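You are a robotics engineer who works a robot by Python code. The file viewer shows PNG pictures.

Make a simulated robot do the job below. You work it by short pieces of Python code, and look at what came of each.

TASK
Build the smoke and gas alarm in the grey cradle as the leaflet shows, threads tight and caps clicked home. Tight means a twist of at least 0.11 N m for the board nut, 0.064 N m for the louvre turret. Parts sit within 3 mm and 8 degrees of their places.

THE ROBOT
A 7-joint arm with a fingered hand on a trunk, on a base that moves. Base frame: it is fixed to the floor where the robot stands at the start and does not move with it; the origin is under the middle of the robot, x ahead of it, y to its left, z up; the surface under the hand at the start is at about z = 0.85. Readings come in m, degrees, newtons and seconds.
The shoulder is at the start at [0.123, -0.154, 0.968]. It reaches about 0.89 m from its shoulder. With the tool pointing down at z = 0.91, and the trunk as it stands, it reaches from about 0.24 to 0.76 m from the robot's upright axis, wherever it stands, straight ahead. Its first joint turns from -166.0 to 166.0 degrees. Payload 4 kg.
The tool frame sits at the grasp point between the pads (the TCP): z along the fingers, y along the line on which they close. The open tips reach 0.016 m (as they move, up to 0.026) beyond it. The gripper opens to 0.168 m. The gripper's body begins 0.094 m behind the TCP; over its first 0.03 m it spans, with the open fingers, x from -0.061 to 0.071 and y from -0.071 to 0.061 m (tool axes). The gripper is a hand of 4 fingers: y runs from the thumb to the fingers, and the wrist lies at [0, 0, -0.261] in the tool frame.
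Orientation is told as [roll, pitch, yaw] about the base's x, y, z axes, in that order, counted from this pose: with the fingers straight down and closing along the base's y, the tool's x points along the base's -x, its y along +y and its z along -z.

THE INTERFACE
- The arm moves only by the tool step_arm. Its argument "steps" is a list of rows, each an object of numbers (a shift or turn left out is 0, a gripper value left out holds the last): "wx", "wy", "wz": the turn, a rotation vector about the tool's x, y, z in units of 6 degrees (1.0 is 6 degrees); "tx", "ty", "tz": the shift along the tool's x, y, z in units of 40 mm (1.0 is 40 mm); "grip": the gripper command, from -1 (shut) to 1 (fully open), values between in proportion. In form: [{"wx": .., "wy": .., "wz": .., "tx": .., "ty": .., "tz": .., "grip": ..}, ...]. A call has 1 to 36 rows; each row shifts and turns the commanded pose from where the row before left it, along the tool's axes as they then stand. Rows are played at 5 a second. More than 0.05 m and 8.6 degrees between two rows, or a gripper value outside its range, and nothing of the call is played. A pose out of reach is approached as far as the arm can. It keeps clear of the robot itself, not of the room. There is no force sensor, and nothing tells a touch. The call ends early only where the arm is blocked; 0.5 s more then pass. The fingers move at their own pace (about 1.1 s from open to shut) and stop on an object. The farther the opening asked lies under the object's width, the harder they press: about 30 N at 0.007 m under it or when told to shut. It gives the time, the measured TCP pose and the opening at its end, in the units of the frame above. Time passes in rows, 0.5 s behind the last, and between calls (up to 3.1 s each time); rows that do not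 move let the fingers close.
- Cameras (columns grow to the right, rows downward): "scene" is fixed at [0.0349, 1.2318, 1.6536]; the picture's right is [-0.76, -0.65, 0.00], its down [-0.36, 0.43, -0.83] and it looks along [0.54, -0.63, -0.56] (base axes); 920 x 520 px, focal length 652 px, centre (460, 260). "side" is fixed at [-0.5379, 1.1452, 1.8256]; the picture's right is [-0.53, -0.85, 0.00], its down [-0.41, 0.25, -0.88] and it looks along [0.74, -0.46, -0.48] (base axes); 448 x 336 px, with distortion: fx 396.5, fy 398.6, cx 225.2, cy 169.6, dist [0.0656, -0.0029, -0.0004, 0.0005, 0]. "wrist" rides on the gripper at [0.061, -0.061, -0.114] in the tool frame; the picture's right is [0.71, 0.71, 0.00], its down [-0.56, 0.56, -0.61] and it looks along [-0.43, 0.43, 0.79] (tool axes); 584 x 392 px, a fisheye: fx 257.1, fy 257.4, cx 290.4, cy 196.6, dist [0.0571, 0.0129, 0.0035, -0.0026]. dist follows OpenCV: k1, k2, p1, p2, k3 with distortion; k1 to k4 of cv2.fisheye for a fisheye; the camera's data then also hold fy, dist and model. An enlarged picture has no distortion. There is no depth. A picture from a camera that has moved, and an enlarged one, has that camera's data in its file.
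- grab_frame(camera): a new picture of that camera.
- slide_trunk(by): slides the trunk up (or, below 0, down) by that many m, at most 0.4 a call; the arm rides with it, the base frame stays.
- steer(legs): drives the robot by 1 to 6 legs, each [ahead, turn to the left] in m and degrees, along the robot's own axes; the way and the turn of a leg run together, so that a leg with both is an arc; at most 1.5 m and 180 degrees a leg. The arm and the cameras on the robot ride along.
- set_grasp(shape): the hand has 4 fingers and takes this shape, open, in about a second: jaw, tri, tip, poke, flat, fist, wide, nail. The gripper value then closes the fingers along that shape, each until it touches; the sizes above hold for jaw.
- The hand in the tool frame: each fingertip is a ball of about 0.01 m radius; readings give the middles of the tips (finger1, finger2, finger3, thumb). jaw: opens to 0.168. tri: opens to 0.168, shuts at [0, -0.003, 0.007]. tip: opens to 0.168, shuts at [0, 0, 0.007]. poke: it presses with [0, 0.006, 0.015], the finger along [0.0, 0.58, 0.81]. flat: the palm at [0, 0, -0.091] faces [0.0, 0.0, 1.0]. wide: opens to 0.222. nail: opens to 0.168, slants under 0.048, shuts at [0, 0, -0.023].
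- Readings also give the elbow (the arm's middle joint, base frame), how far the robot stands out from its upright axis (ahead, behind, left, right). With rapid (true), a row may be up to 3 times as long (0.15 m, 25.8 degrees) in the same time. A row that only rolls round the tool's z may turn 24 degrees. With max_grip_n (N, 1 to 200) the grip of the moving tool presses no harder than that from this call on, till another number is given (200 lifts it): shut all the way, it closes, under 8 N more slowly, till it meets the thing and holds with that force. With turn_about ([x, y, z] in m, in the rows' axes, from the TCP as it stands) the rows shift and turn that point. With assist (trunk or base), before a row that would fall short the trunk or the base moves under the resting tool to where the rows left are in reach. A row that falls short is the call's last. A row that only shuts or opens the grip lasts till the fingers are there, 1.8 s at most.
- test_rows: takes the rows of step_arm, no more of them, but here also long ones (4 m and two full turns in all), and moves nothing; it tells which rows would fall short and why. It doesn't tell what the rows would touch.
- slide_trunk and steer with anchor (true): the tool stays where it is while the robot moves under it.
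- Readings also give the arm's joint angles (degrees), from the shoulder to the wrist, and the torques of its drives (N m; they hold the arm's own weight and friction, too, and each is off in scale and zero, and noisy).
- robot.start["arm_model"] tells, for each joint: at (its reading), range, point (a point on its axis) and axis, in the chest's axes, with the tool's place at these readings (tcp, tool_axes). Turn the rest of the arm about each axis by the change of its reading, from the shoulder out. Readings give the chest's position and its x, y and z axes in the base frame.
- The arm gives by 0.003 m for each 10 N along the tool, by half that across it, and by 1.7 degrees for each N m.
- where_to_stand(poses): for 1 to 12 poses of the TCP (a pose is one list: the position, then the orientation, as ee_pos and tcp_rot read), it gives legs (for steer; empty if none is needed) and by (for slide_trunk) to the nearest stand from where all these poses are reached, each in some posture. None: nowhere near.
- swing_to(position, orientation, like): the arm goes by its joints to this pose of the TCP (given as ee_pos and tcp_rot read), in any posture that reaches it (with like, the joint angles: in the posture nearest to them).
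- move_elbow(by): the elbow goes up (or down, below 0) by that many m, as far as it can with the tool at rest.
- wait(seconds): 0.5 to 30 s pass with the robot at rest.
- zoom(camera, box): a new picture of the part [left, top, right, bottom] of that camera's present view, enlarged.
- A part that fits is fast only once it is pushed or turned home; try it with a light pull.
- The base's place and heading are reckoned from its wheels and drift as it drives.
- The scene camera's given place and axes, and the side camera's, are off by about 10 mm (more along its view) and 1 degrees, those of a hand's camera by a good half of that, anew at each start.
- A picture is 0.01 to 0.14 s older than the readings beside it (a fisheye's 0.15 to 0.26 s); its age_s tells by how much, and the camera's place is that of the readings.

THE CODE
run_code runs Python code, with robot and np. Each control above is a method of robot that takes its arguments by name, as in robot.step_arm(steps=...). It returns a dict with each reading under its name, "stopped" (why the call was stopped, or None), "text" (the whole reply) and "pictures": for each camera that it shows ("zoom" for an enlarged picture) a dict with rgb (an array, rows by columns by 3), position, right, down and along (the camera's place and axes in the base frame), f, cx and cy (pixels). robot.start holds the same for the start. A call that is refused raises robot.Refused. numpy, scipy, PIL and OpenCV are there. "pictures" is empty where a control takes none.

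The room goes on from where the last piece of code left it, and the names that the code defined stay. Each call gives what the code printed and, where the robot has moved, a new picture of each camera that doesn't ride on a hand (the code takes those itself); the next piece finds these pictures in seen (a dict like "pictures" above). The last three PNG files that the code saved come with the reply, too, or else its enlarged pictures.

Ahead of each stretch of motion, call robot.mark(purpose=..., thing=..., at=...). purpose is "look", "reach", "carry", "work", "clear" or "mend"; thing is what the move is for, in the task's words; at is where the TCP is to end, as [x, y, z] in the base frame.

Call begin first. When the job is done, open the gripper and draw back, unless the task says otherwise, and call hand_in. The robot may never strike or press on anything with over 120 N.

Request:
begin()

```text
The code runs in /workdir/runs/start0.
time_s: 0.0
ee_pos: [0.4067, -0.1798, 1.0877]
tcp_rot: [0.0, 0.0, 0.0]
grip_width: 0.1676
shape: jaw
fingertips: [[0.0931, -0.0001, 0.0069], [-0.0001, 0.0932, 0.0067], [-0.0932, 0.0004, 0.0062], [-0.0005, -0.0925, 0.0069]]
joint angles: [67.8, -52.7, -5.2, 95.1, -41.3, 90.0, -63.8]
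joint torques: [0.36, -0.05, -6.59, -6.03, -0.01, 0.01, -0.01]
elbow: [0.1359, -0.1547, 1.3094]
trunk travel left (down, up): [-0.531, 0.059]
robot x, y, heading: [-0.0022, 0.0042, -0.1]
stands out: [0.511, 0.255, 0.267, 0.284]
chest position: [0.0007, 0.0003, 1.0462]
chest axes: [[1.0, 0.0, 0.0], [0.0, 1.0, 0.0], [0.0, 0.0, 1.0]]
at 0 s; pictures: scene, side
```

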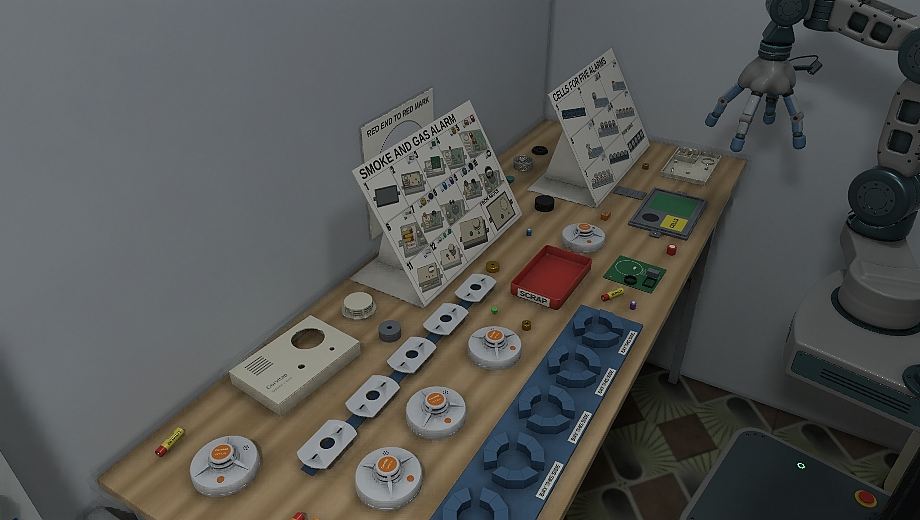

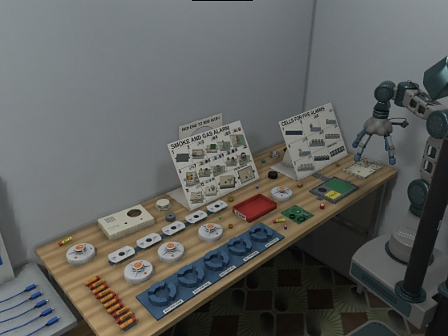

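```python
from PIL import Image
import json
print(robot.start.keys())
print(robot.start['arm_model'])
def save(p,name):
    Image.fromarray(np.asarray(p['rgb']).astype(np.uint8)).save(name)
r=robot.zoom(camera='scene',box=[340,80,540,320])
p=r['pictures']['zoom']; print({k:v for k,v in p.items() if k!='rgb'}, p['rgb'].shape)
save(p,'z1.png')
```

```text
dict_keys(['stopped', 'text', 'time_s', 'ee_pos', 'tcp_rot', 'grip_width', 'shape', 'fingertips', 'joint angles', 'joint torques', 'elbow', 'trunk travel left (down, up)', 'robot x, y, heading', 'stands out', 'chest position', 'chest axes', 'pictures', 'arm_model'])
{'at': [67.78, -52.71, -5.16, 95.11, -41.29, 90.05, -63.78], 'range': [[-164.0, 164.0], [-135.0, 135.0], [-84.0, 118.0], [2.0, 147.0], [-84.0, 84.0], [-115.0, 115.0], [-172.0, 172.0]], 'point': [[0.06, 0.0, -0.1597], [0.1228, -0.1536, -0.0797], [0.1228, -0.1536, 0.0001], [0.1346, -0.1568, 0.2645], [0.3388, -0.2118, 0.3007], [0.406, -0.1787, 0.3007], [0.406, -0.1787, 0.2307]], 'axis': [[0.0, 0.0, -1.0], [0.0, 0.0, -1.0], [0.26, 0.9656, 0.0], [0.26, 0.9656, 0.0], [0.0009, -0.0003, -1.0], [-0.4419, 0.8971, -0.0007], [0.0002, -0.0007, -1.0]], 'slides': [False, False, False, False, False, False, False], 'tcp': [0.406, -0.1789, 0.0399], 'tool_axes': [[-1.0, -0.0001, -0.0002], [-0.0001, 1.0, -0.0007], [0.0002, -0.0007, -1.0]]}
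{'position': array([0.0349, 1.2318, 1.6536]), 'right': array([-0.7619, -0.6476,  0.    ]), 'down': array([-0.3617,  0.4256, -0.8295]), 'along': array([ 0.5372, -0.632 , -0.5585]), 'f': 1412.9, 'cx': 503.3, 'cy': 390.0, 'age_s': 0.057} (520, 920, 3)
at 0 s; pictures: z1.png
```

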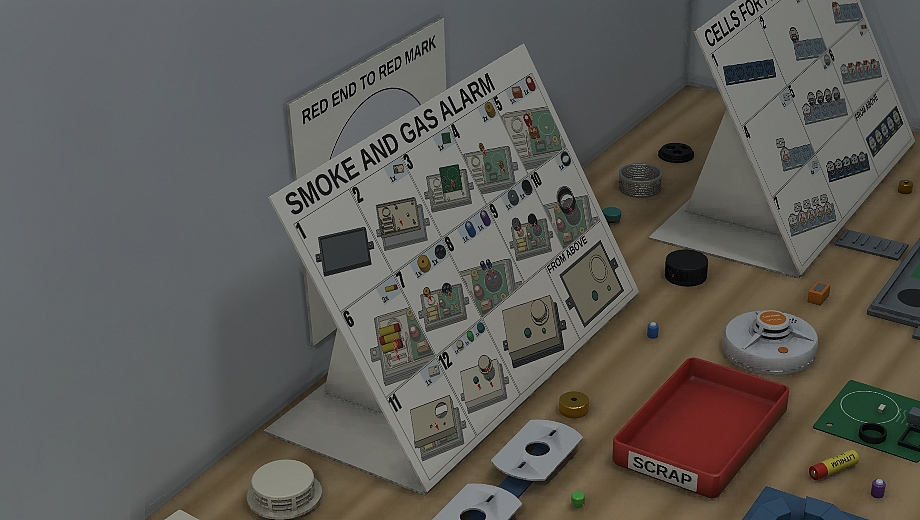

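```python
import cv2
def zoom(cam,box):
    r=robot.zoom(camera=cam,box=[float(b) for b in box]); return r['pictures']['zoom']
S0=robot.start['pictures']['scene']
print({k:v for k,v in S0.items() if k!='rgb'})
def ray(p,u,v):
    d=np.array(p['along'])+np.array(p['right'])*(u-p['cx'])/p['f']+np.array(p['down'])*(v-p['cy'])/p.get('fy',p['f'])
    return d/np.linalg.norm(d)
def proj(p,X):
    X=np.asarray(X,float)-np.array(p['position'])
    z=X@np.array(p['along'])
    return np.stack([p['cx']+p['f']*(X@np.array(p['right']))/z, p['cy']+p.get('fy',p['f'])*(X@np.array(p['down']))/z],-1)
def hit(p,u,v,z):
    d=ray(p,u,v); o=np.array(p['position']); return o+d*(z-o[2])/d[2]
# mosaic at 6x of the scene
K=6
M=np.zeros((520*K,920*K,3),np.uint8)
tiles=[]
for y0 in np.arange(30,520,80):
    for x0 in np.arange(80,760,145):
        y=min(y0,520-520/6); 
        p=zoom('scene',[x0,y,x0+920/6,y+520/6])
        tiles.append(p)
        s=K*652/p['f']
        A=np.array([[s,0,460*K-p['cx']*s],[0,s,260*K-p['cy']*s]])
        w=cv2.warpAffine(p['rgb'],A,(920*K,520*K)); m=cv2.warpAffine(np.ones((520,920),np.uint8)*255,A,(920*K,520*K))==255
        M[m]=w[m]
print(p['f'],p['cx'],p['cy'])
Image.fromarray(M).save('mosaic.png')
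SM=dict(S0); SM['rgb']=M; SM['f']=652*K; SM['cx']=460*K; SM['cy']=260*K
src=np.float32([[352,169],[470,100],[521.5,215],[425,307]])*K
H=cv2.getPerspectiveTransform(src,np.float32([[0,0],[1800,0],[1800,1400],[0,1400]]))
L=cv2.warpPerspective(M,H,(1800,1400),flags=cv2.INTER_CUBIC)
L=np.clip(L.astype(float)*1.6,0,255).astype(np.uint8)
Image.fromarray(L).save('leaf.png')
```

```text
{'position': array([0.0349, 1.2318, 1.6536]), 'right': array([-0.7619, -0.6476,  0.    ]), 'down': array([-0.3617,  0.4256, -0.8295]), 'along': array([ 0.5372, -0.632 , -0.5585]), 'f': 652.1, 'cx': 460.0, 'cy': 260.0, 'age_s': 0.057}
3911.2 -1199.3 -1039.4
at 0 s; pictures: leaf.png
```

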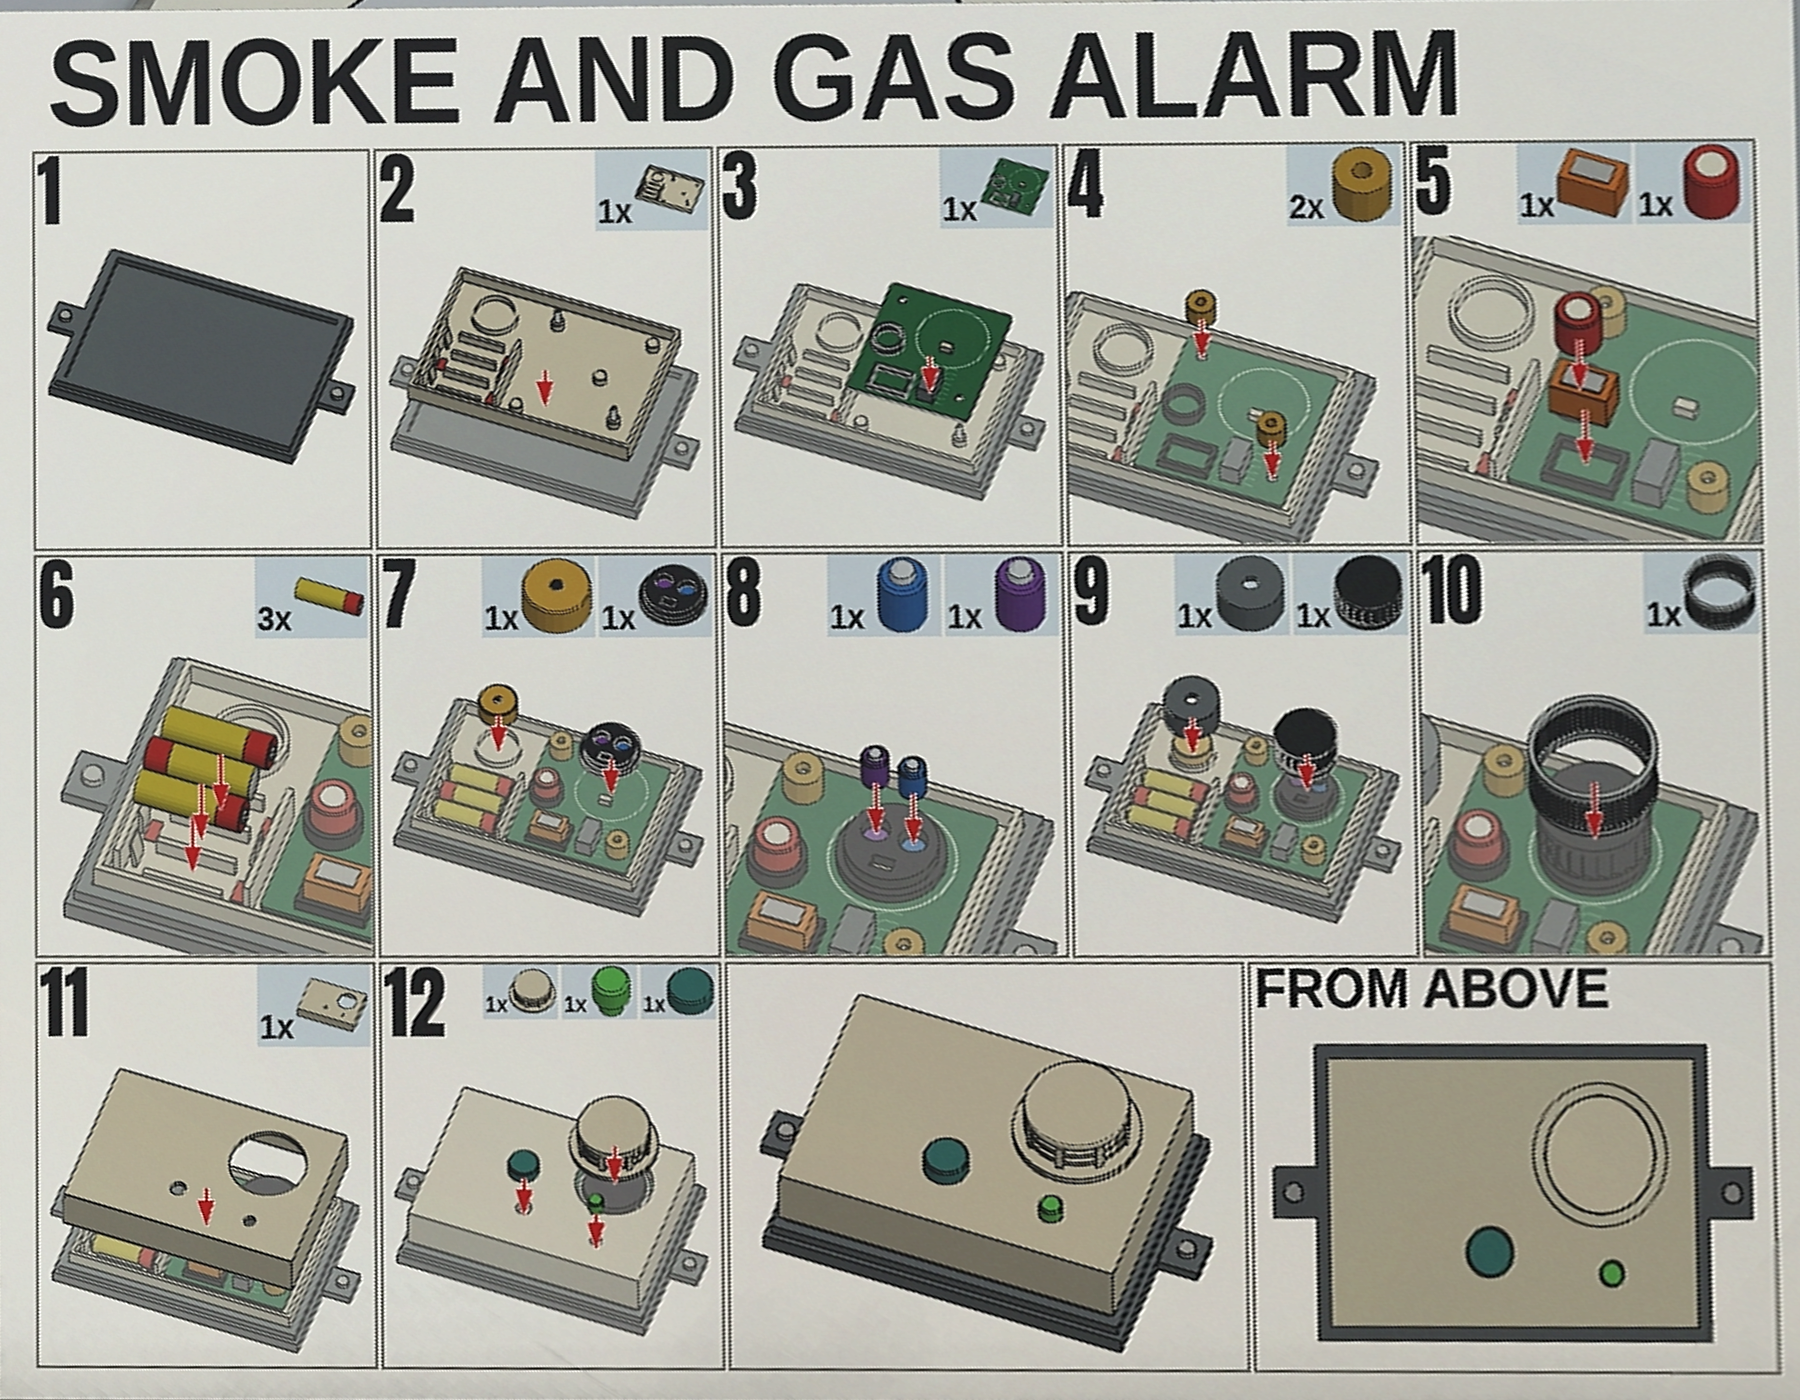

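```python
def crop(img,box,name,gain=1.6,scale=1):
    x0,y0,x1,y1=[int(b) for b in box]
    c=img[y0:y1,x0:x1]
    if scale!=1: c=cv2.resize(c,None,fx=scale,fy=scale,interpolation=cv2.INTER_CUBIC)
    Image.fromarray(np.clip(c.astype(float)*gain,0,255).astype(np.uint8)).save(name)
crop(M,np.array([490,120,760,290])*6,'a.png')
crop(M,np.array([440,220,700,370])*6,'b.png')
crop(M,np.array([130,270,430,520])*6,'c.png')
```

```text
at 0 s; pictures: a.png, b.png, c.png
```

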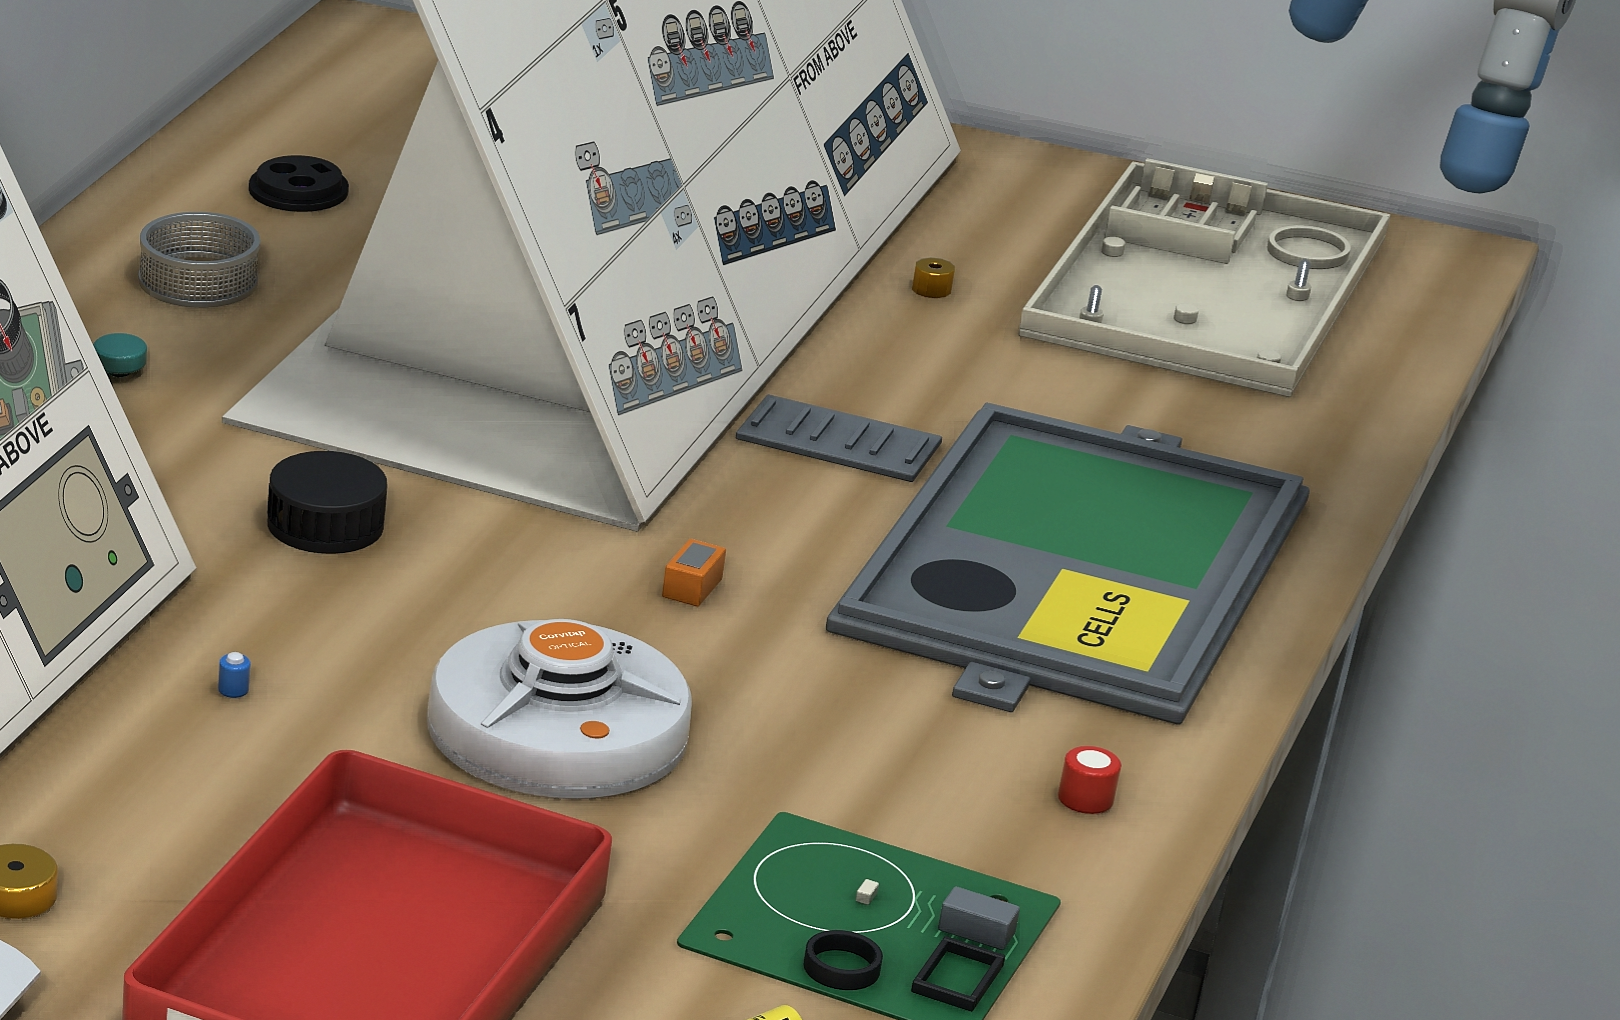

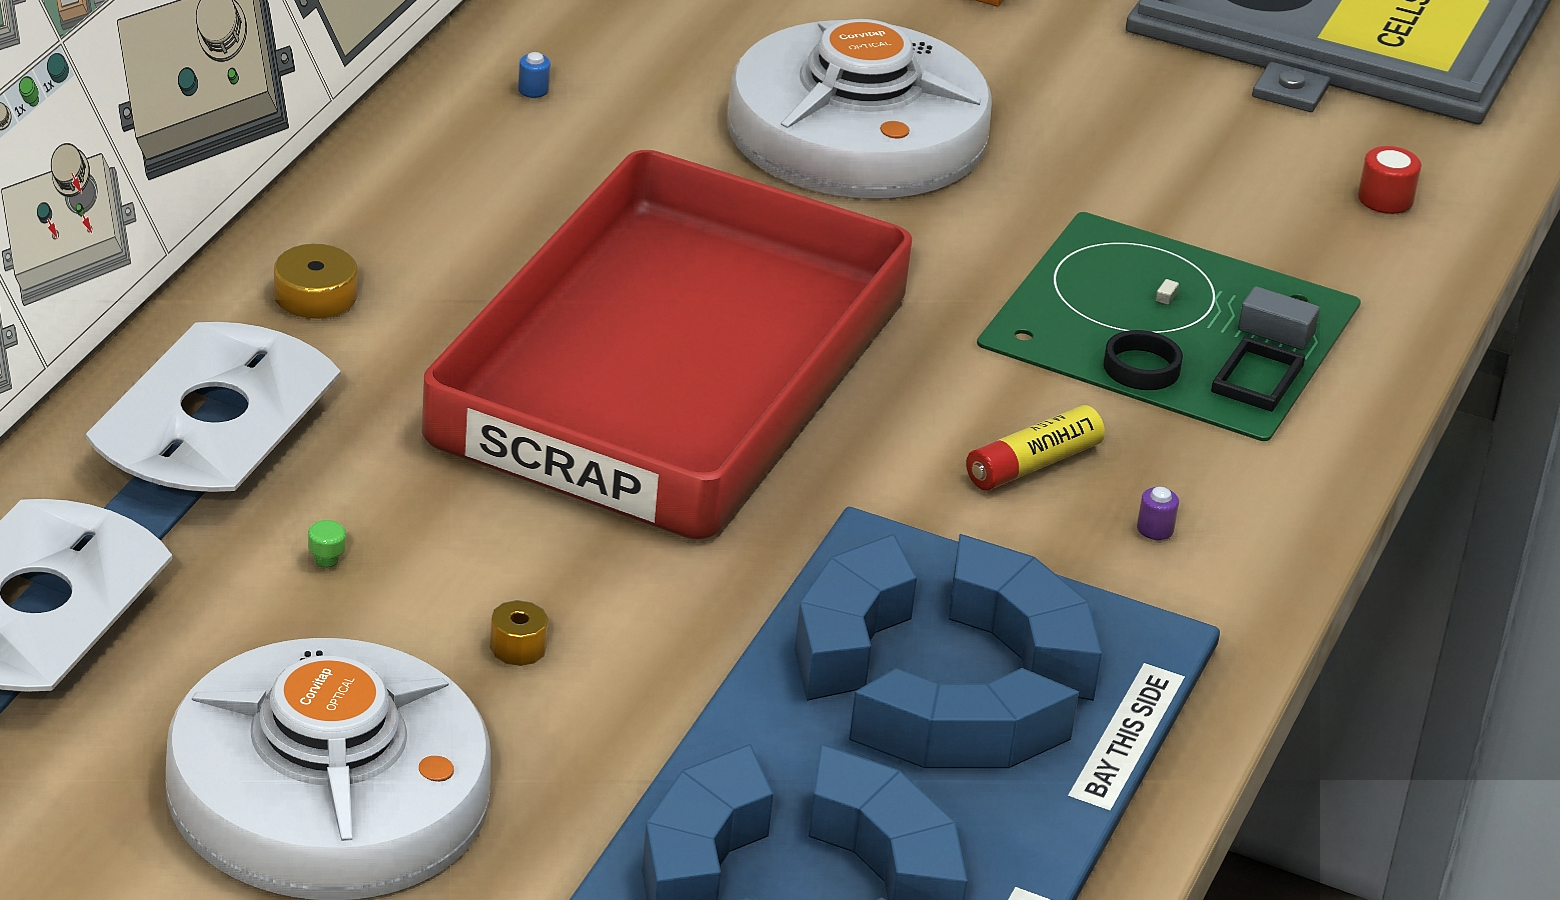

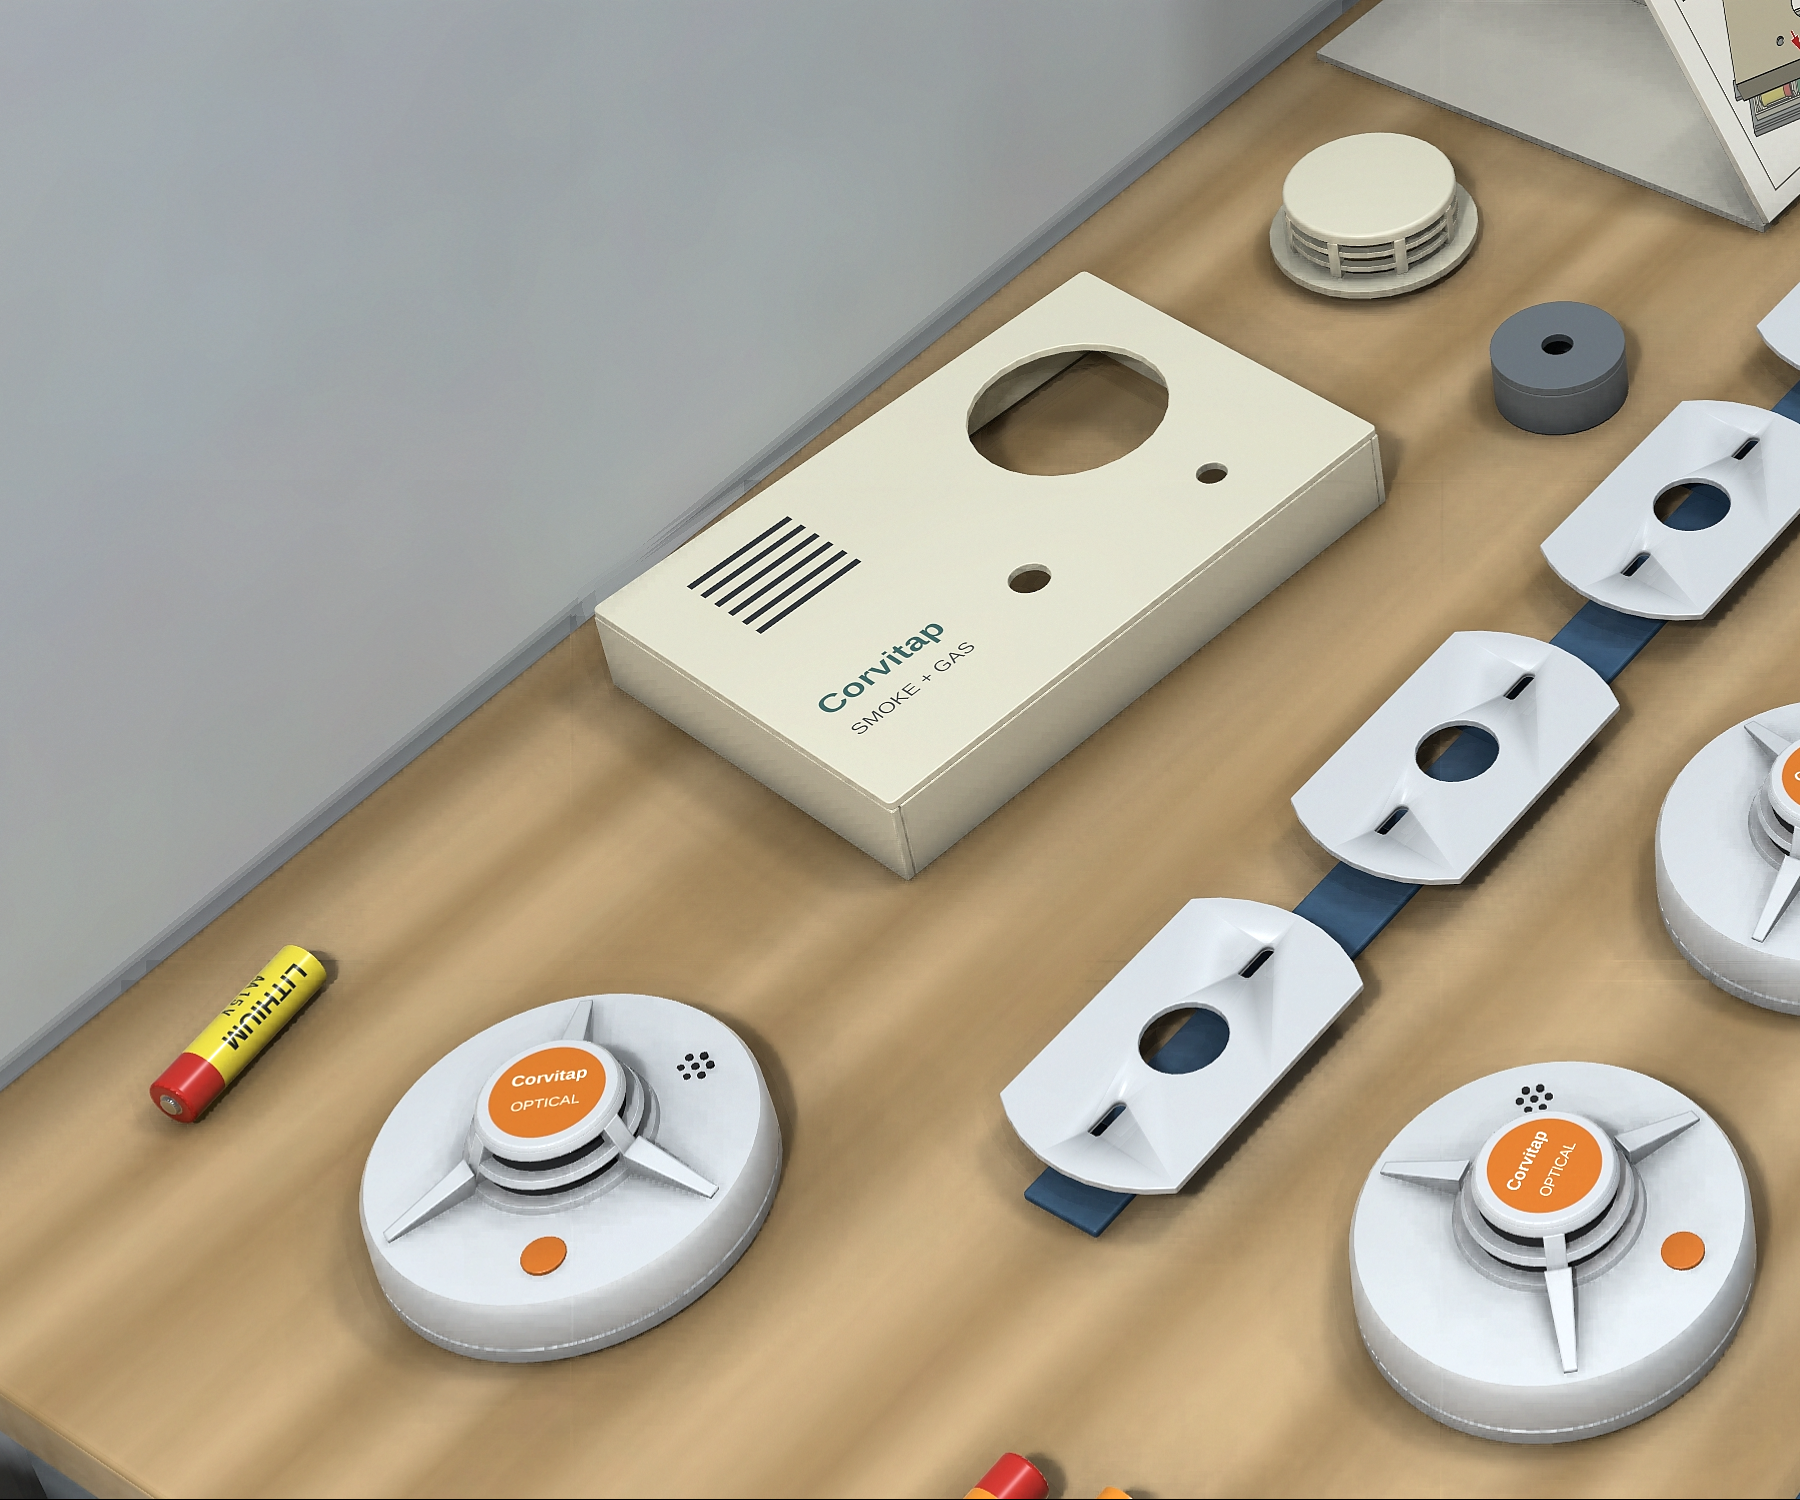

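```python
D0=robot.start['pictures']['side']
print({k:v for k,v in D0.items() if k!='rgb'})
p1=zoom('side',[30,220,160,336]); print({k:v for k,v in p1.items() if k!='rgb'},p1['rgb'].shape)
p2=zoom('side',[240,130,340,205])
p3=zoom('side',[310,140,400,205])
print({k:v for k,v in p2.items() if k!='rgb'},p2['rgb'].shape)
for i,p in enumerate([p1,p2,p3]): crop(p['rgb'],[0,0,2000,2000],f's{i}.png',gain=1.5,scale=2)
```

```text
{'position': array([-0.5379,  1.1452,  1.8256]), 'right': array([-0.5278, -0.8494,  0.    ]), 'down': array([-0.408 ,  0.2535, -0.8771]), 'along': array([ 0.745 , -0.4629, -0.4803]), 'f': 396.5, 'cx': 225.2, 'cy': 169.6, 'fy': 398.6, 'dist': array([ 0.0656, -0.0029, -0.0004,  0.0005,  0.    ]), 'model': 'radial', 'age_s': 0.086}
{'position': array([-0.5379,  1.1452,  1.8256]), 'right': array([-0.5278, -0.8494,  0.    ]), 'down': array([-0.408 ,  0.2535, -0.8771]), 'along': array([ 0.745 , -0.4629, -0.4803]), 'f': 1156.6, 'cx': 598.2, 'cy': -144.3, 'age_s': 0.086} (333, 448, 3)
{'position': array([-0.5379,  1.1452,  1.8256]), 'right': array([-0.5278, -0.8494,  0.    ]), 'down': array([-0.408 ,  0.2535, -0.8771]), 'along': array([ 0.745 , -0.4629, -0.4803]), 'f': 1770.9, 'cx': -64.2, 'cy': 175.6, 'age_s': 0.086} (333, 448, 3)
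at 0 s; pictures: s0.png, s1.png, s2.png
```

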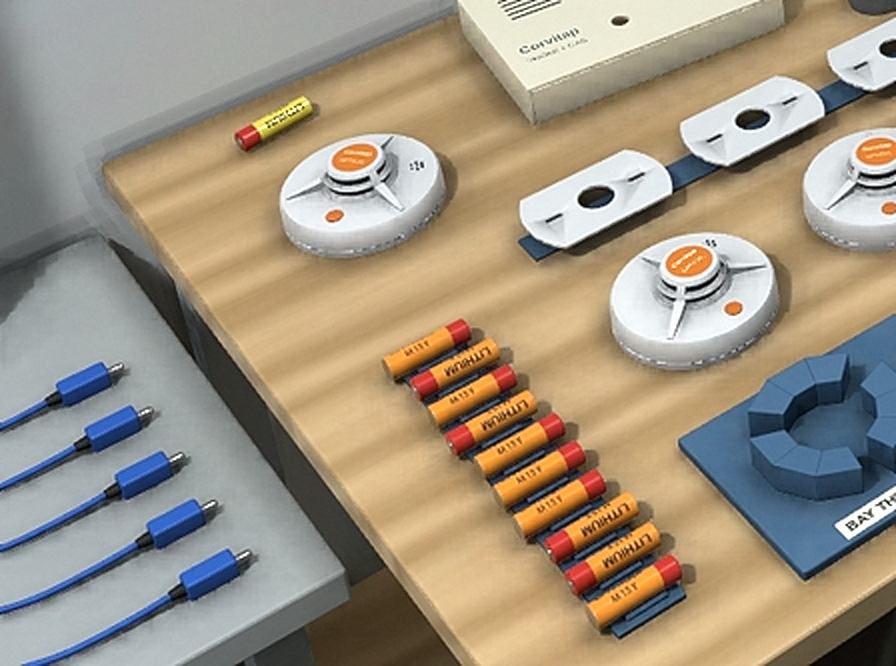

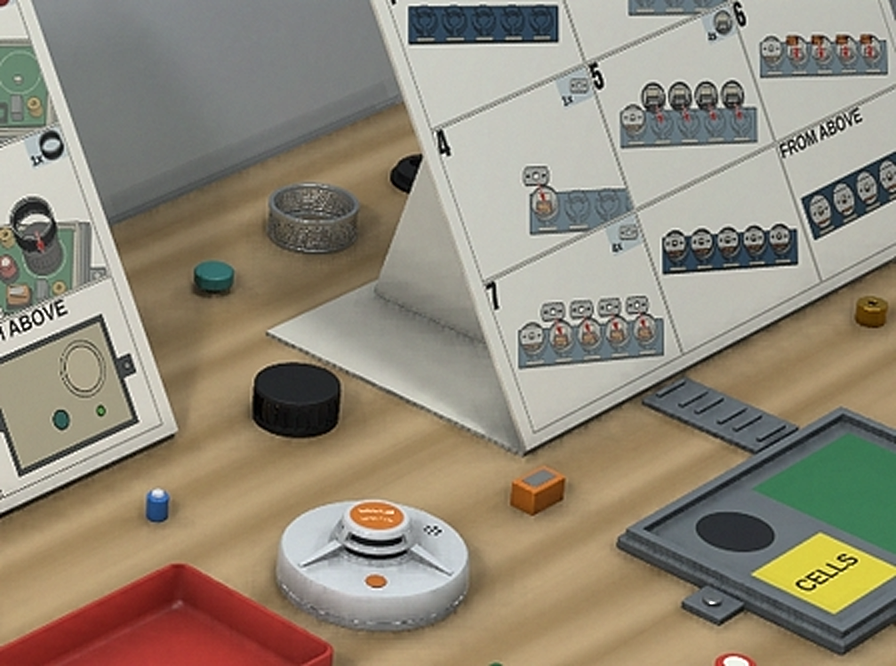

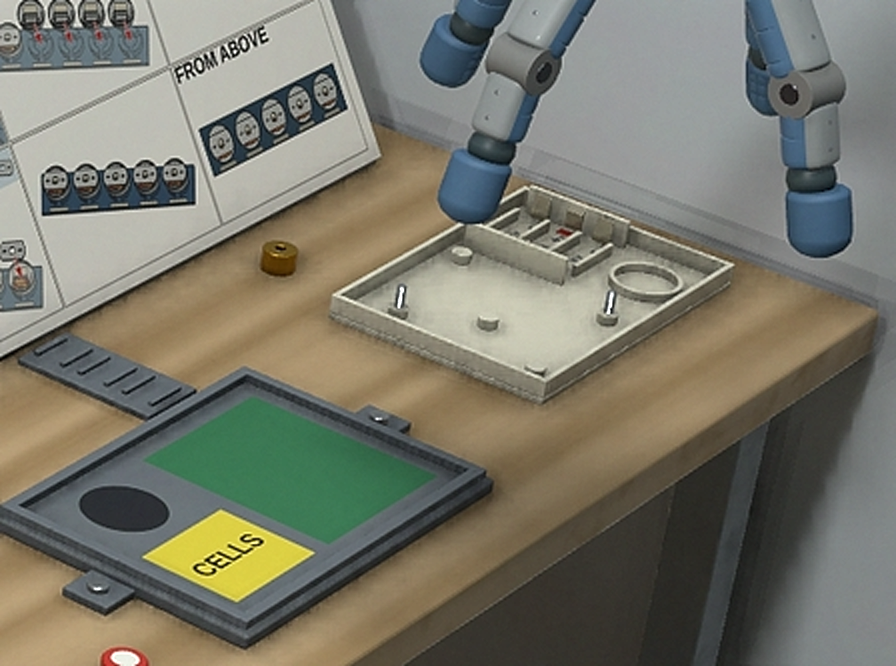

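```python
r=robot.grab_frame(camera='wrist'); W0=r['pictures']['wrist']
print({k:v for k,v in W0.items() if k!='rgb'})
crop(W0['rgb'],[0,0,2000,2000],'w.png',gain=1.4,scale=2.5)
# side mosaic (undistorted)
KS=6
MS=np.zeros((336*KS,448*KS,3),np.uint8)
for y0 in np.arange(70,336,48):
    for x0 in np.arange(20,420,64):
        y=min(y0,336-56); x=min(x0,448-448/6)
        p=zoom('side',[x,y,x+448/6,y+56])
        s=KS*396.5/p['f']
        A=np.array([[s,0,224*KS-p['cx']*s],[0,s,168*KS-p['cy']*s]])
        w=cv2.warpAffine(p['rgb'],A,(448*KS,336*KS)); m=cv2.warpAffine(np.ones(p['rgb'].shape[:2],np.uint8)*255,A,(448*KS,336*KS))==255
        MS[m]=w[m]
DM={k:D0[k] for k in ['position','right','down','along']}; DM.update(rgb=MS,f=396.5*KS,cx=224*KS,cy=168*KS)
def topview(p,xr,yr,z,res):
    xs=np.arange(xr[1],xr[0],-res); ys=np.arange(yr[1],yr[0],-res)
    Y,X=np.meshgrid(ys,xs)
    uv=proj(p,np.stack([X,Y,np.full_like(X,z)],-1)).astype(np.float32)
    return cv2.remap(p['rgb'],uv[...,0],uv[...,1],cv2.INTER_LINEAR)
def grid(img,xr,yr,res,step=0.1):
    img=np.clip(img.astype(float)*1.5,0,255).astype(np.uint8).copy()
    for x in np.arange(np.ceil(xr[0]/step)*step,xr[1],step):
        v=int(round((xr[1]-x)/res)); cv2.line(img,(0,v),(img.shape[1],v),(0,255,255),1); cv2.putText(img,f'{x:.2f}',(2,v-2),0,0.5,(255,255,0),1)
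    for y in np.arange(np.ceil(yr[0]/step)*step,yr[1],step):
        u=int(round((yr[1]-y)/res)); cv2.line(img,(u,0),(u,img.shape[0]),(0,255,255),1); cv2.putText(img,f'{y:.2f}',(u+2,14),0,0.5,(255,255,0),1)
    return img
xr=(0.25,1.0);yr=(-0.5,1.3)
Image.fromarray(grid(topview(SM,xr,yr,0.85,0.001),xr,yr,0.001)).save('t1.png')
Image.fromarray(grid(topview(DM,xr,yr,0.85,0.001),xr,yr,0.001)).save('t2.png')
```

```text
{'position': array([ 0.3456, -0.2395,  1.2007]), 'right': array([-7.076e-01,  7.065e-01, -7.000e-04]), 'down': array([0.5571, 0.5585, 0.6147]), 'along': array([ 0.4347,  0.4345, -0.7888]), 'f': 257.1, 'cx': 290.4, 'cy': 196.6, 'fy': 257.4, 'dist': array([ 0.0571,  0.0129,  0.0035, -0.0026]), 'model': 'fisheye', 'age_s': 0.201}
at 0 s; pictures: w.png, t1.png, t2.png
```

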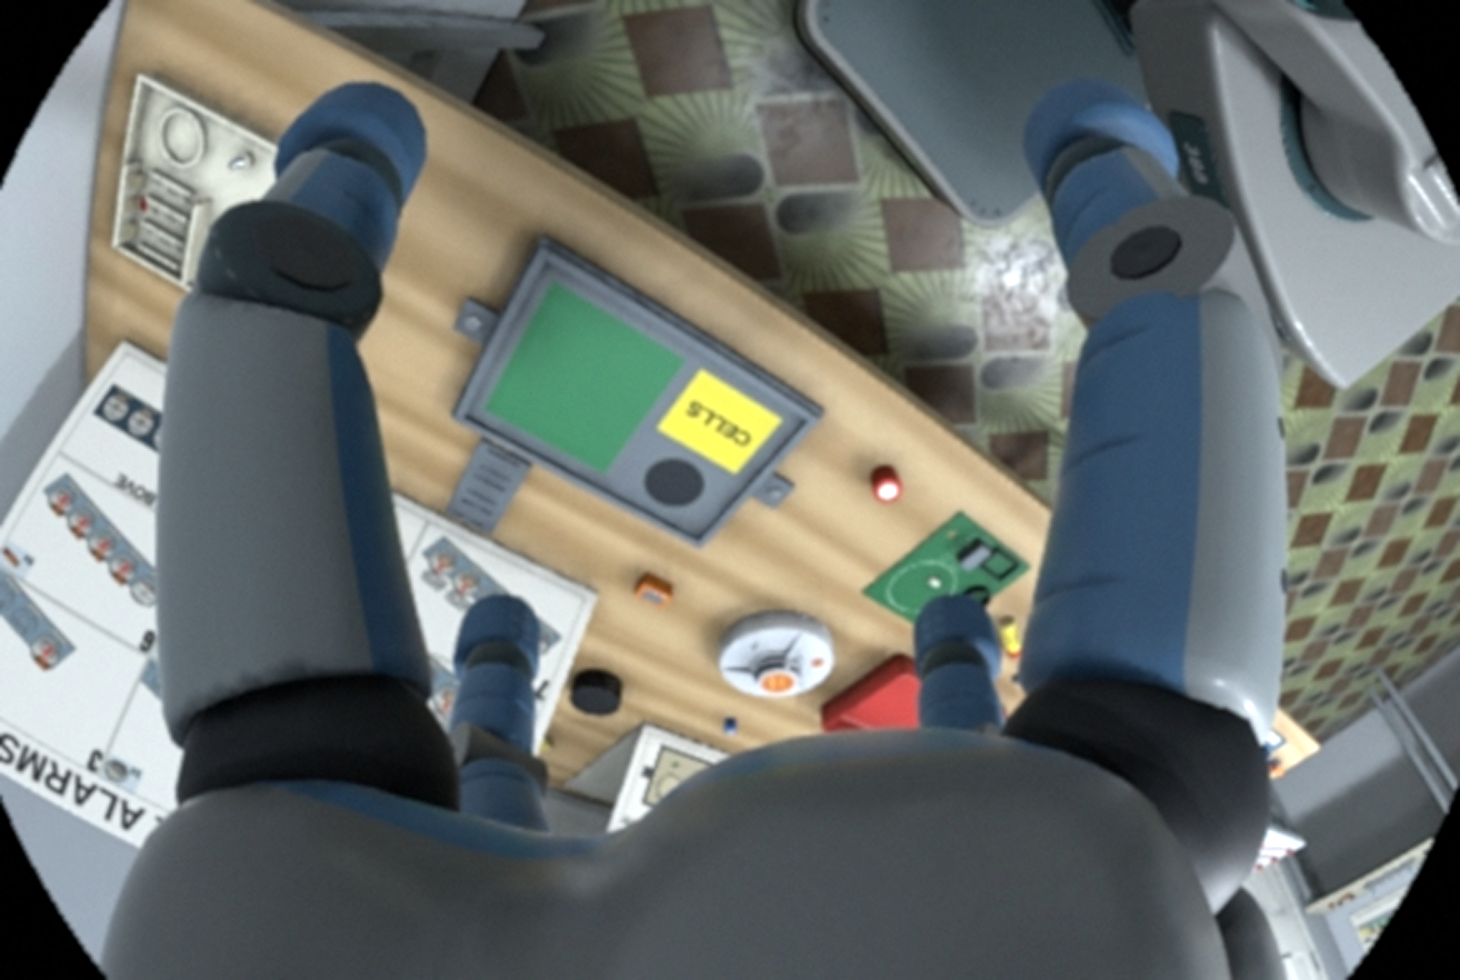

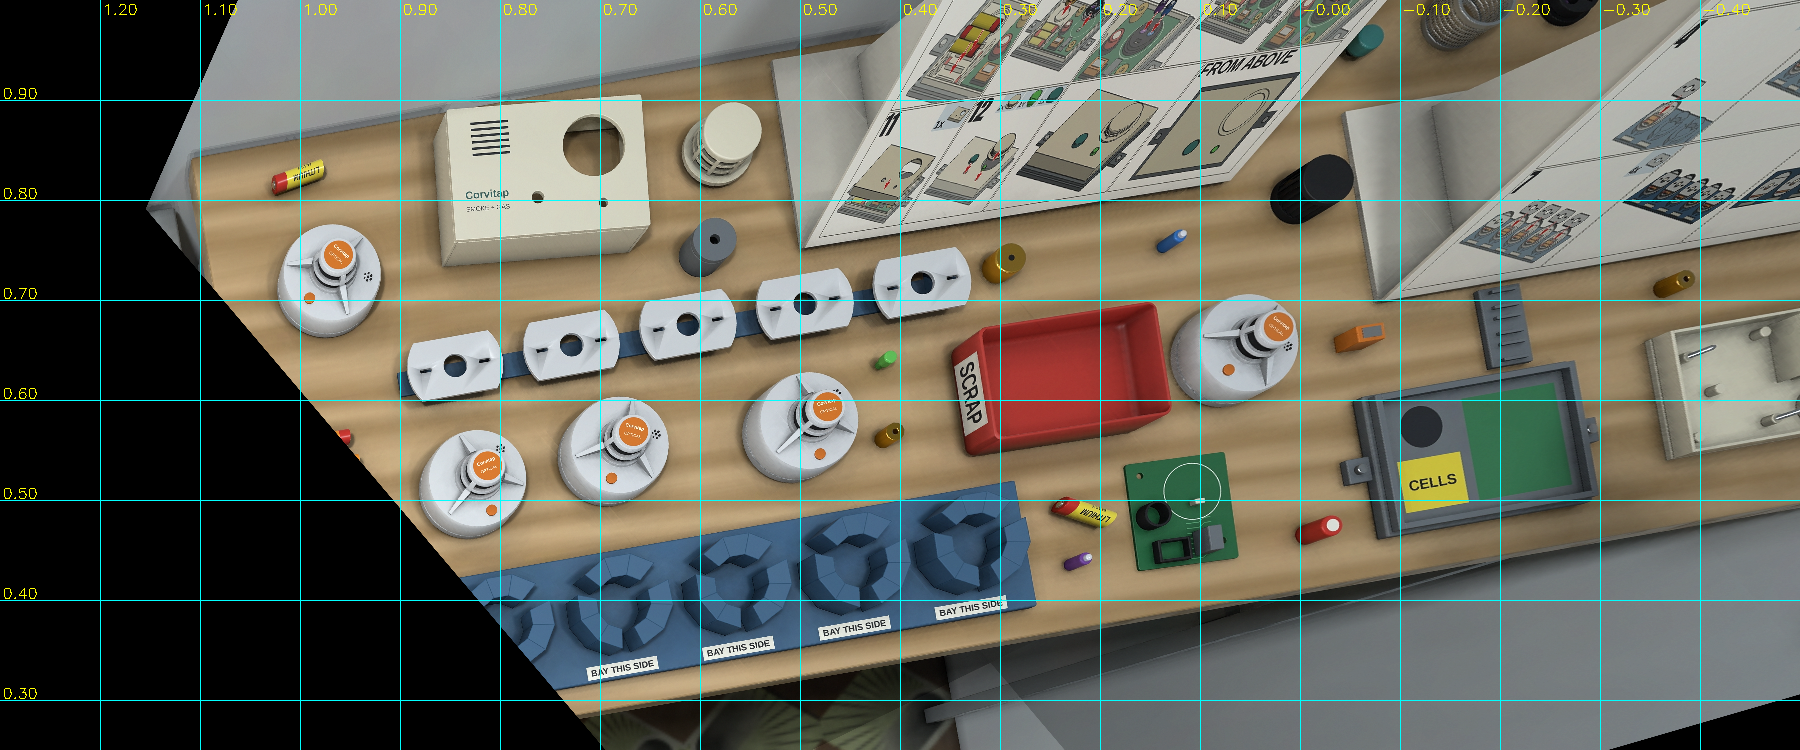

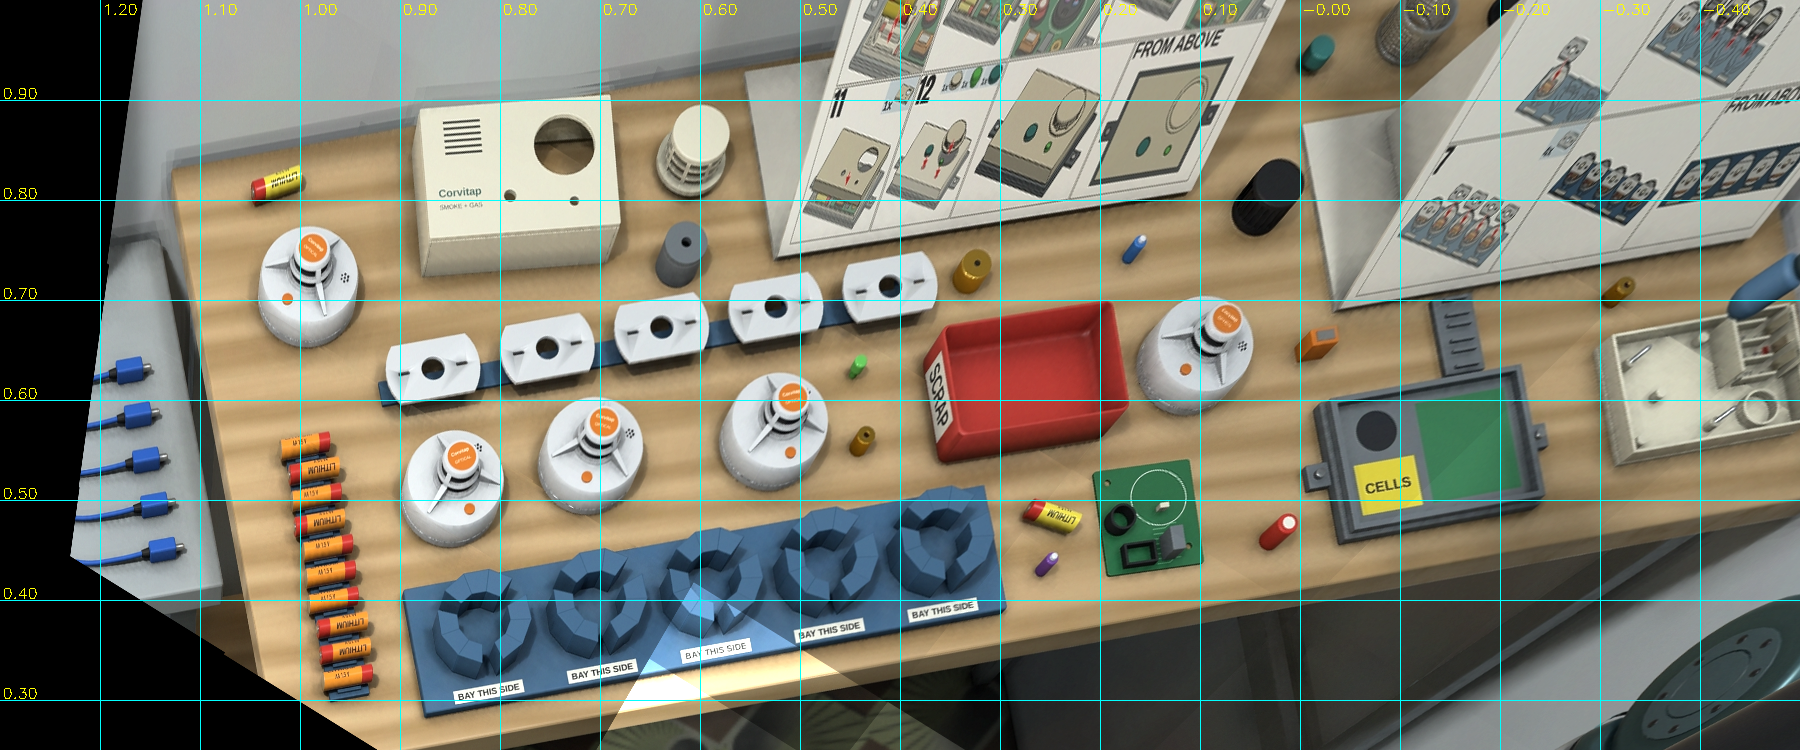

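```python
pa=zoom('wrist',[170,80,350,230]); print({k:v for k,v in pa.items() if k!='rgb'},pa['rgb'].shape)
pb=zoom('wrist',[170,265,270,330]); print({k:v for k,v in pb.items() if k!='rgb'},pb['rgb'].shape)
pc=zoom('wrist',[20,15,130,125]); print({k:v for k,v in pc.items() if k!='rgb'},pc['rgb'].shape)
for i,p in enumerate([pa,pb,pc]): crop(p['rgb'],[0,0,2000,2000],f's{i}.png',gain=1.2,scale=2)
```

```text
{'position': array([ 0.3456, -0.2395,  1.2007]), 'right': array([-7.076e-01,  7.065e-01, -7.000e-04]), 'down': array([0.5571, 0.5585, 0.6147]), 'along': array([ 0.4347,  0.4345, -0.7888]), 'f': 749.2, 'cx': 396.9, 'cy': 431.9, 'age_s': 0.201} (584, 584, 3)
{'position': array([ 0.3456, -0.2395,  1.2007]), 'right': array([-7.076e-01,  7.065e-01, -7.000e-04]), 'down': array([0.5571, 0.5585, 0.6147]), 'along': array([ 0.4347,  0.4345, -0.7888]), 'f': 1270.5, 'cx': 686.9, 'cy': -260.5, 'age_s': 0.201} (584, 584, 3)
{'position': array([ 0.3456, -0.2395,  1.2007]), 'right': array([-7.076e-01,  7.065e-01, -7.000e-04]), 'down': array([0.5571, 0.5585, 0.6147]), 'along': array([ 0.4347,  0.4345, -0.7888]), 'f': 319.9, 'cx': 685.8, 'cy': 685.8, 'age_s': 0.201} (584, 584, 3)
at 0 s; pictures: s0.png, s1.png, s2.png
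```

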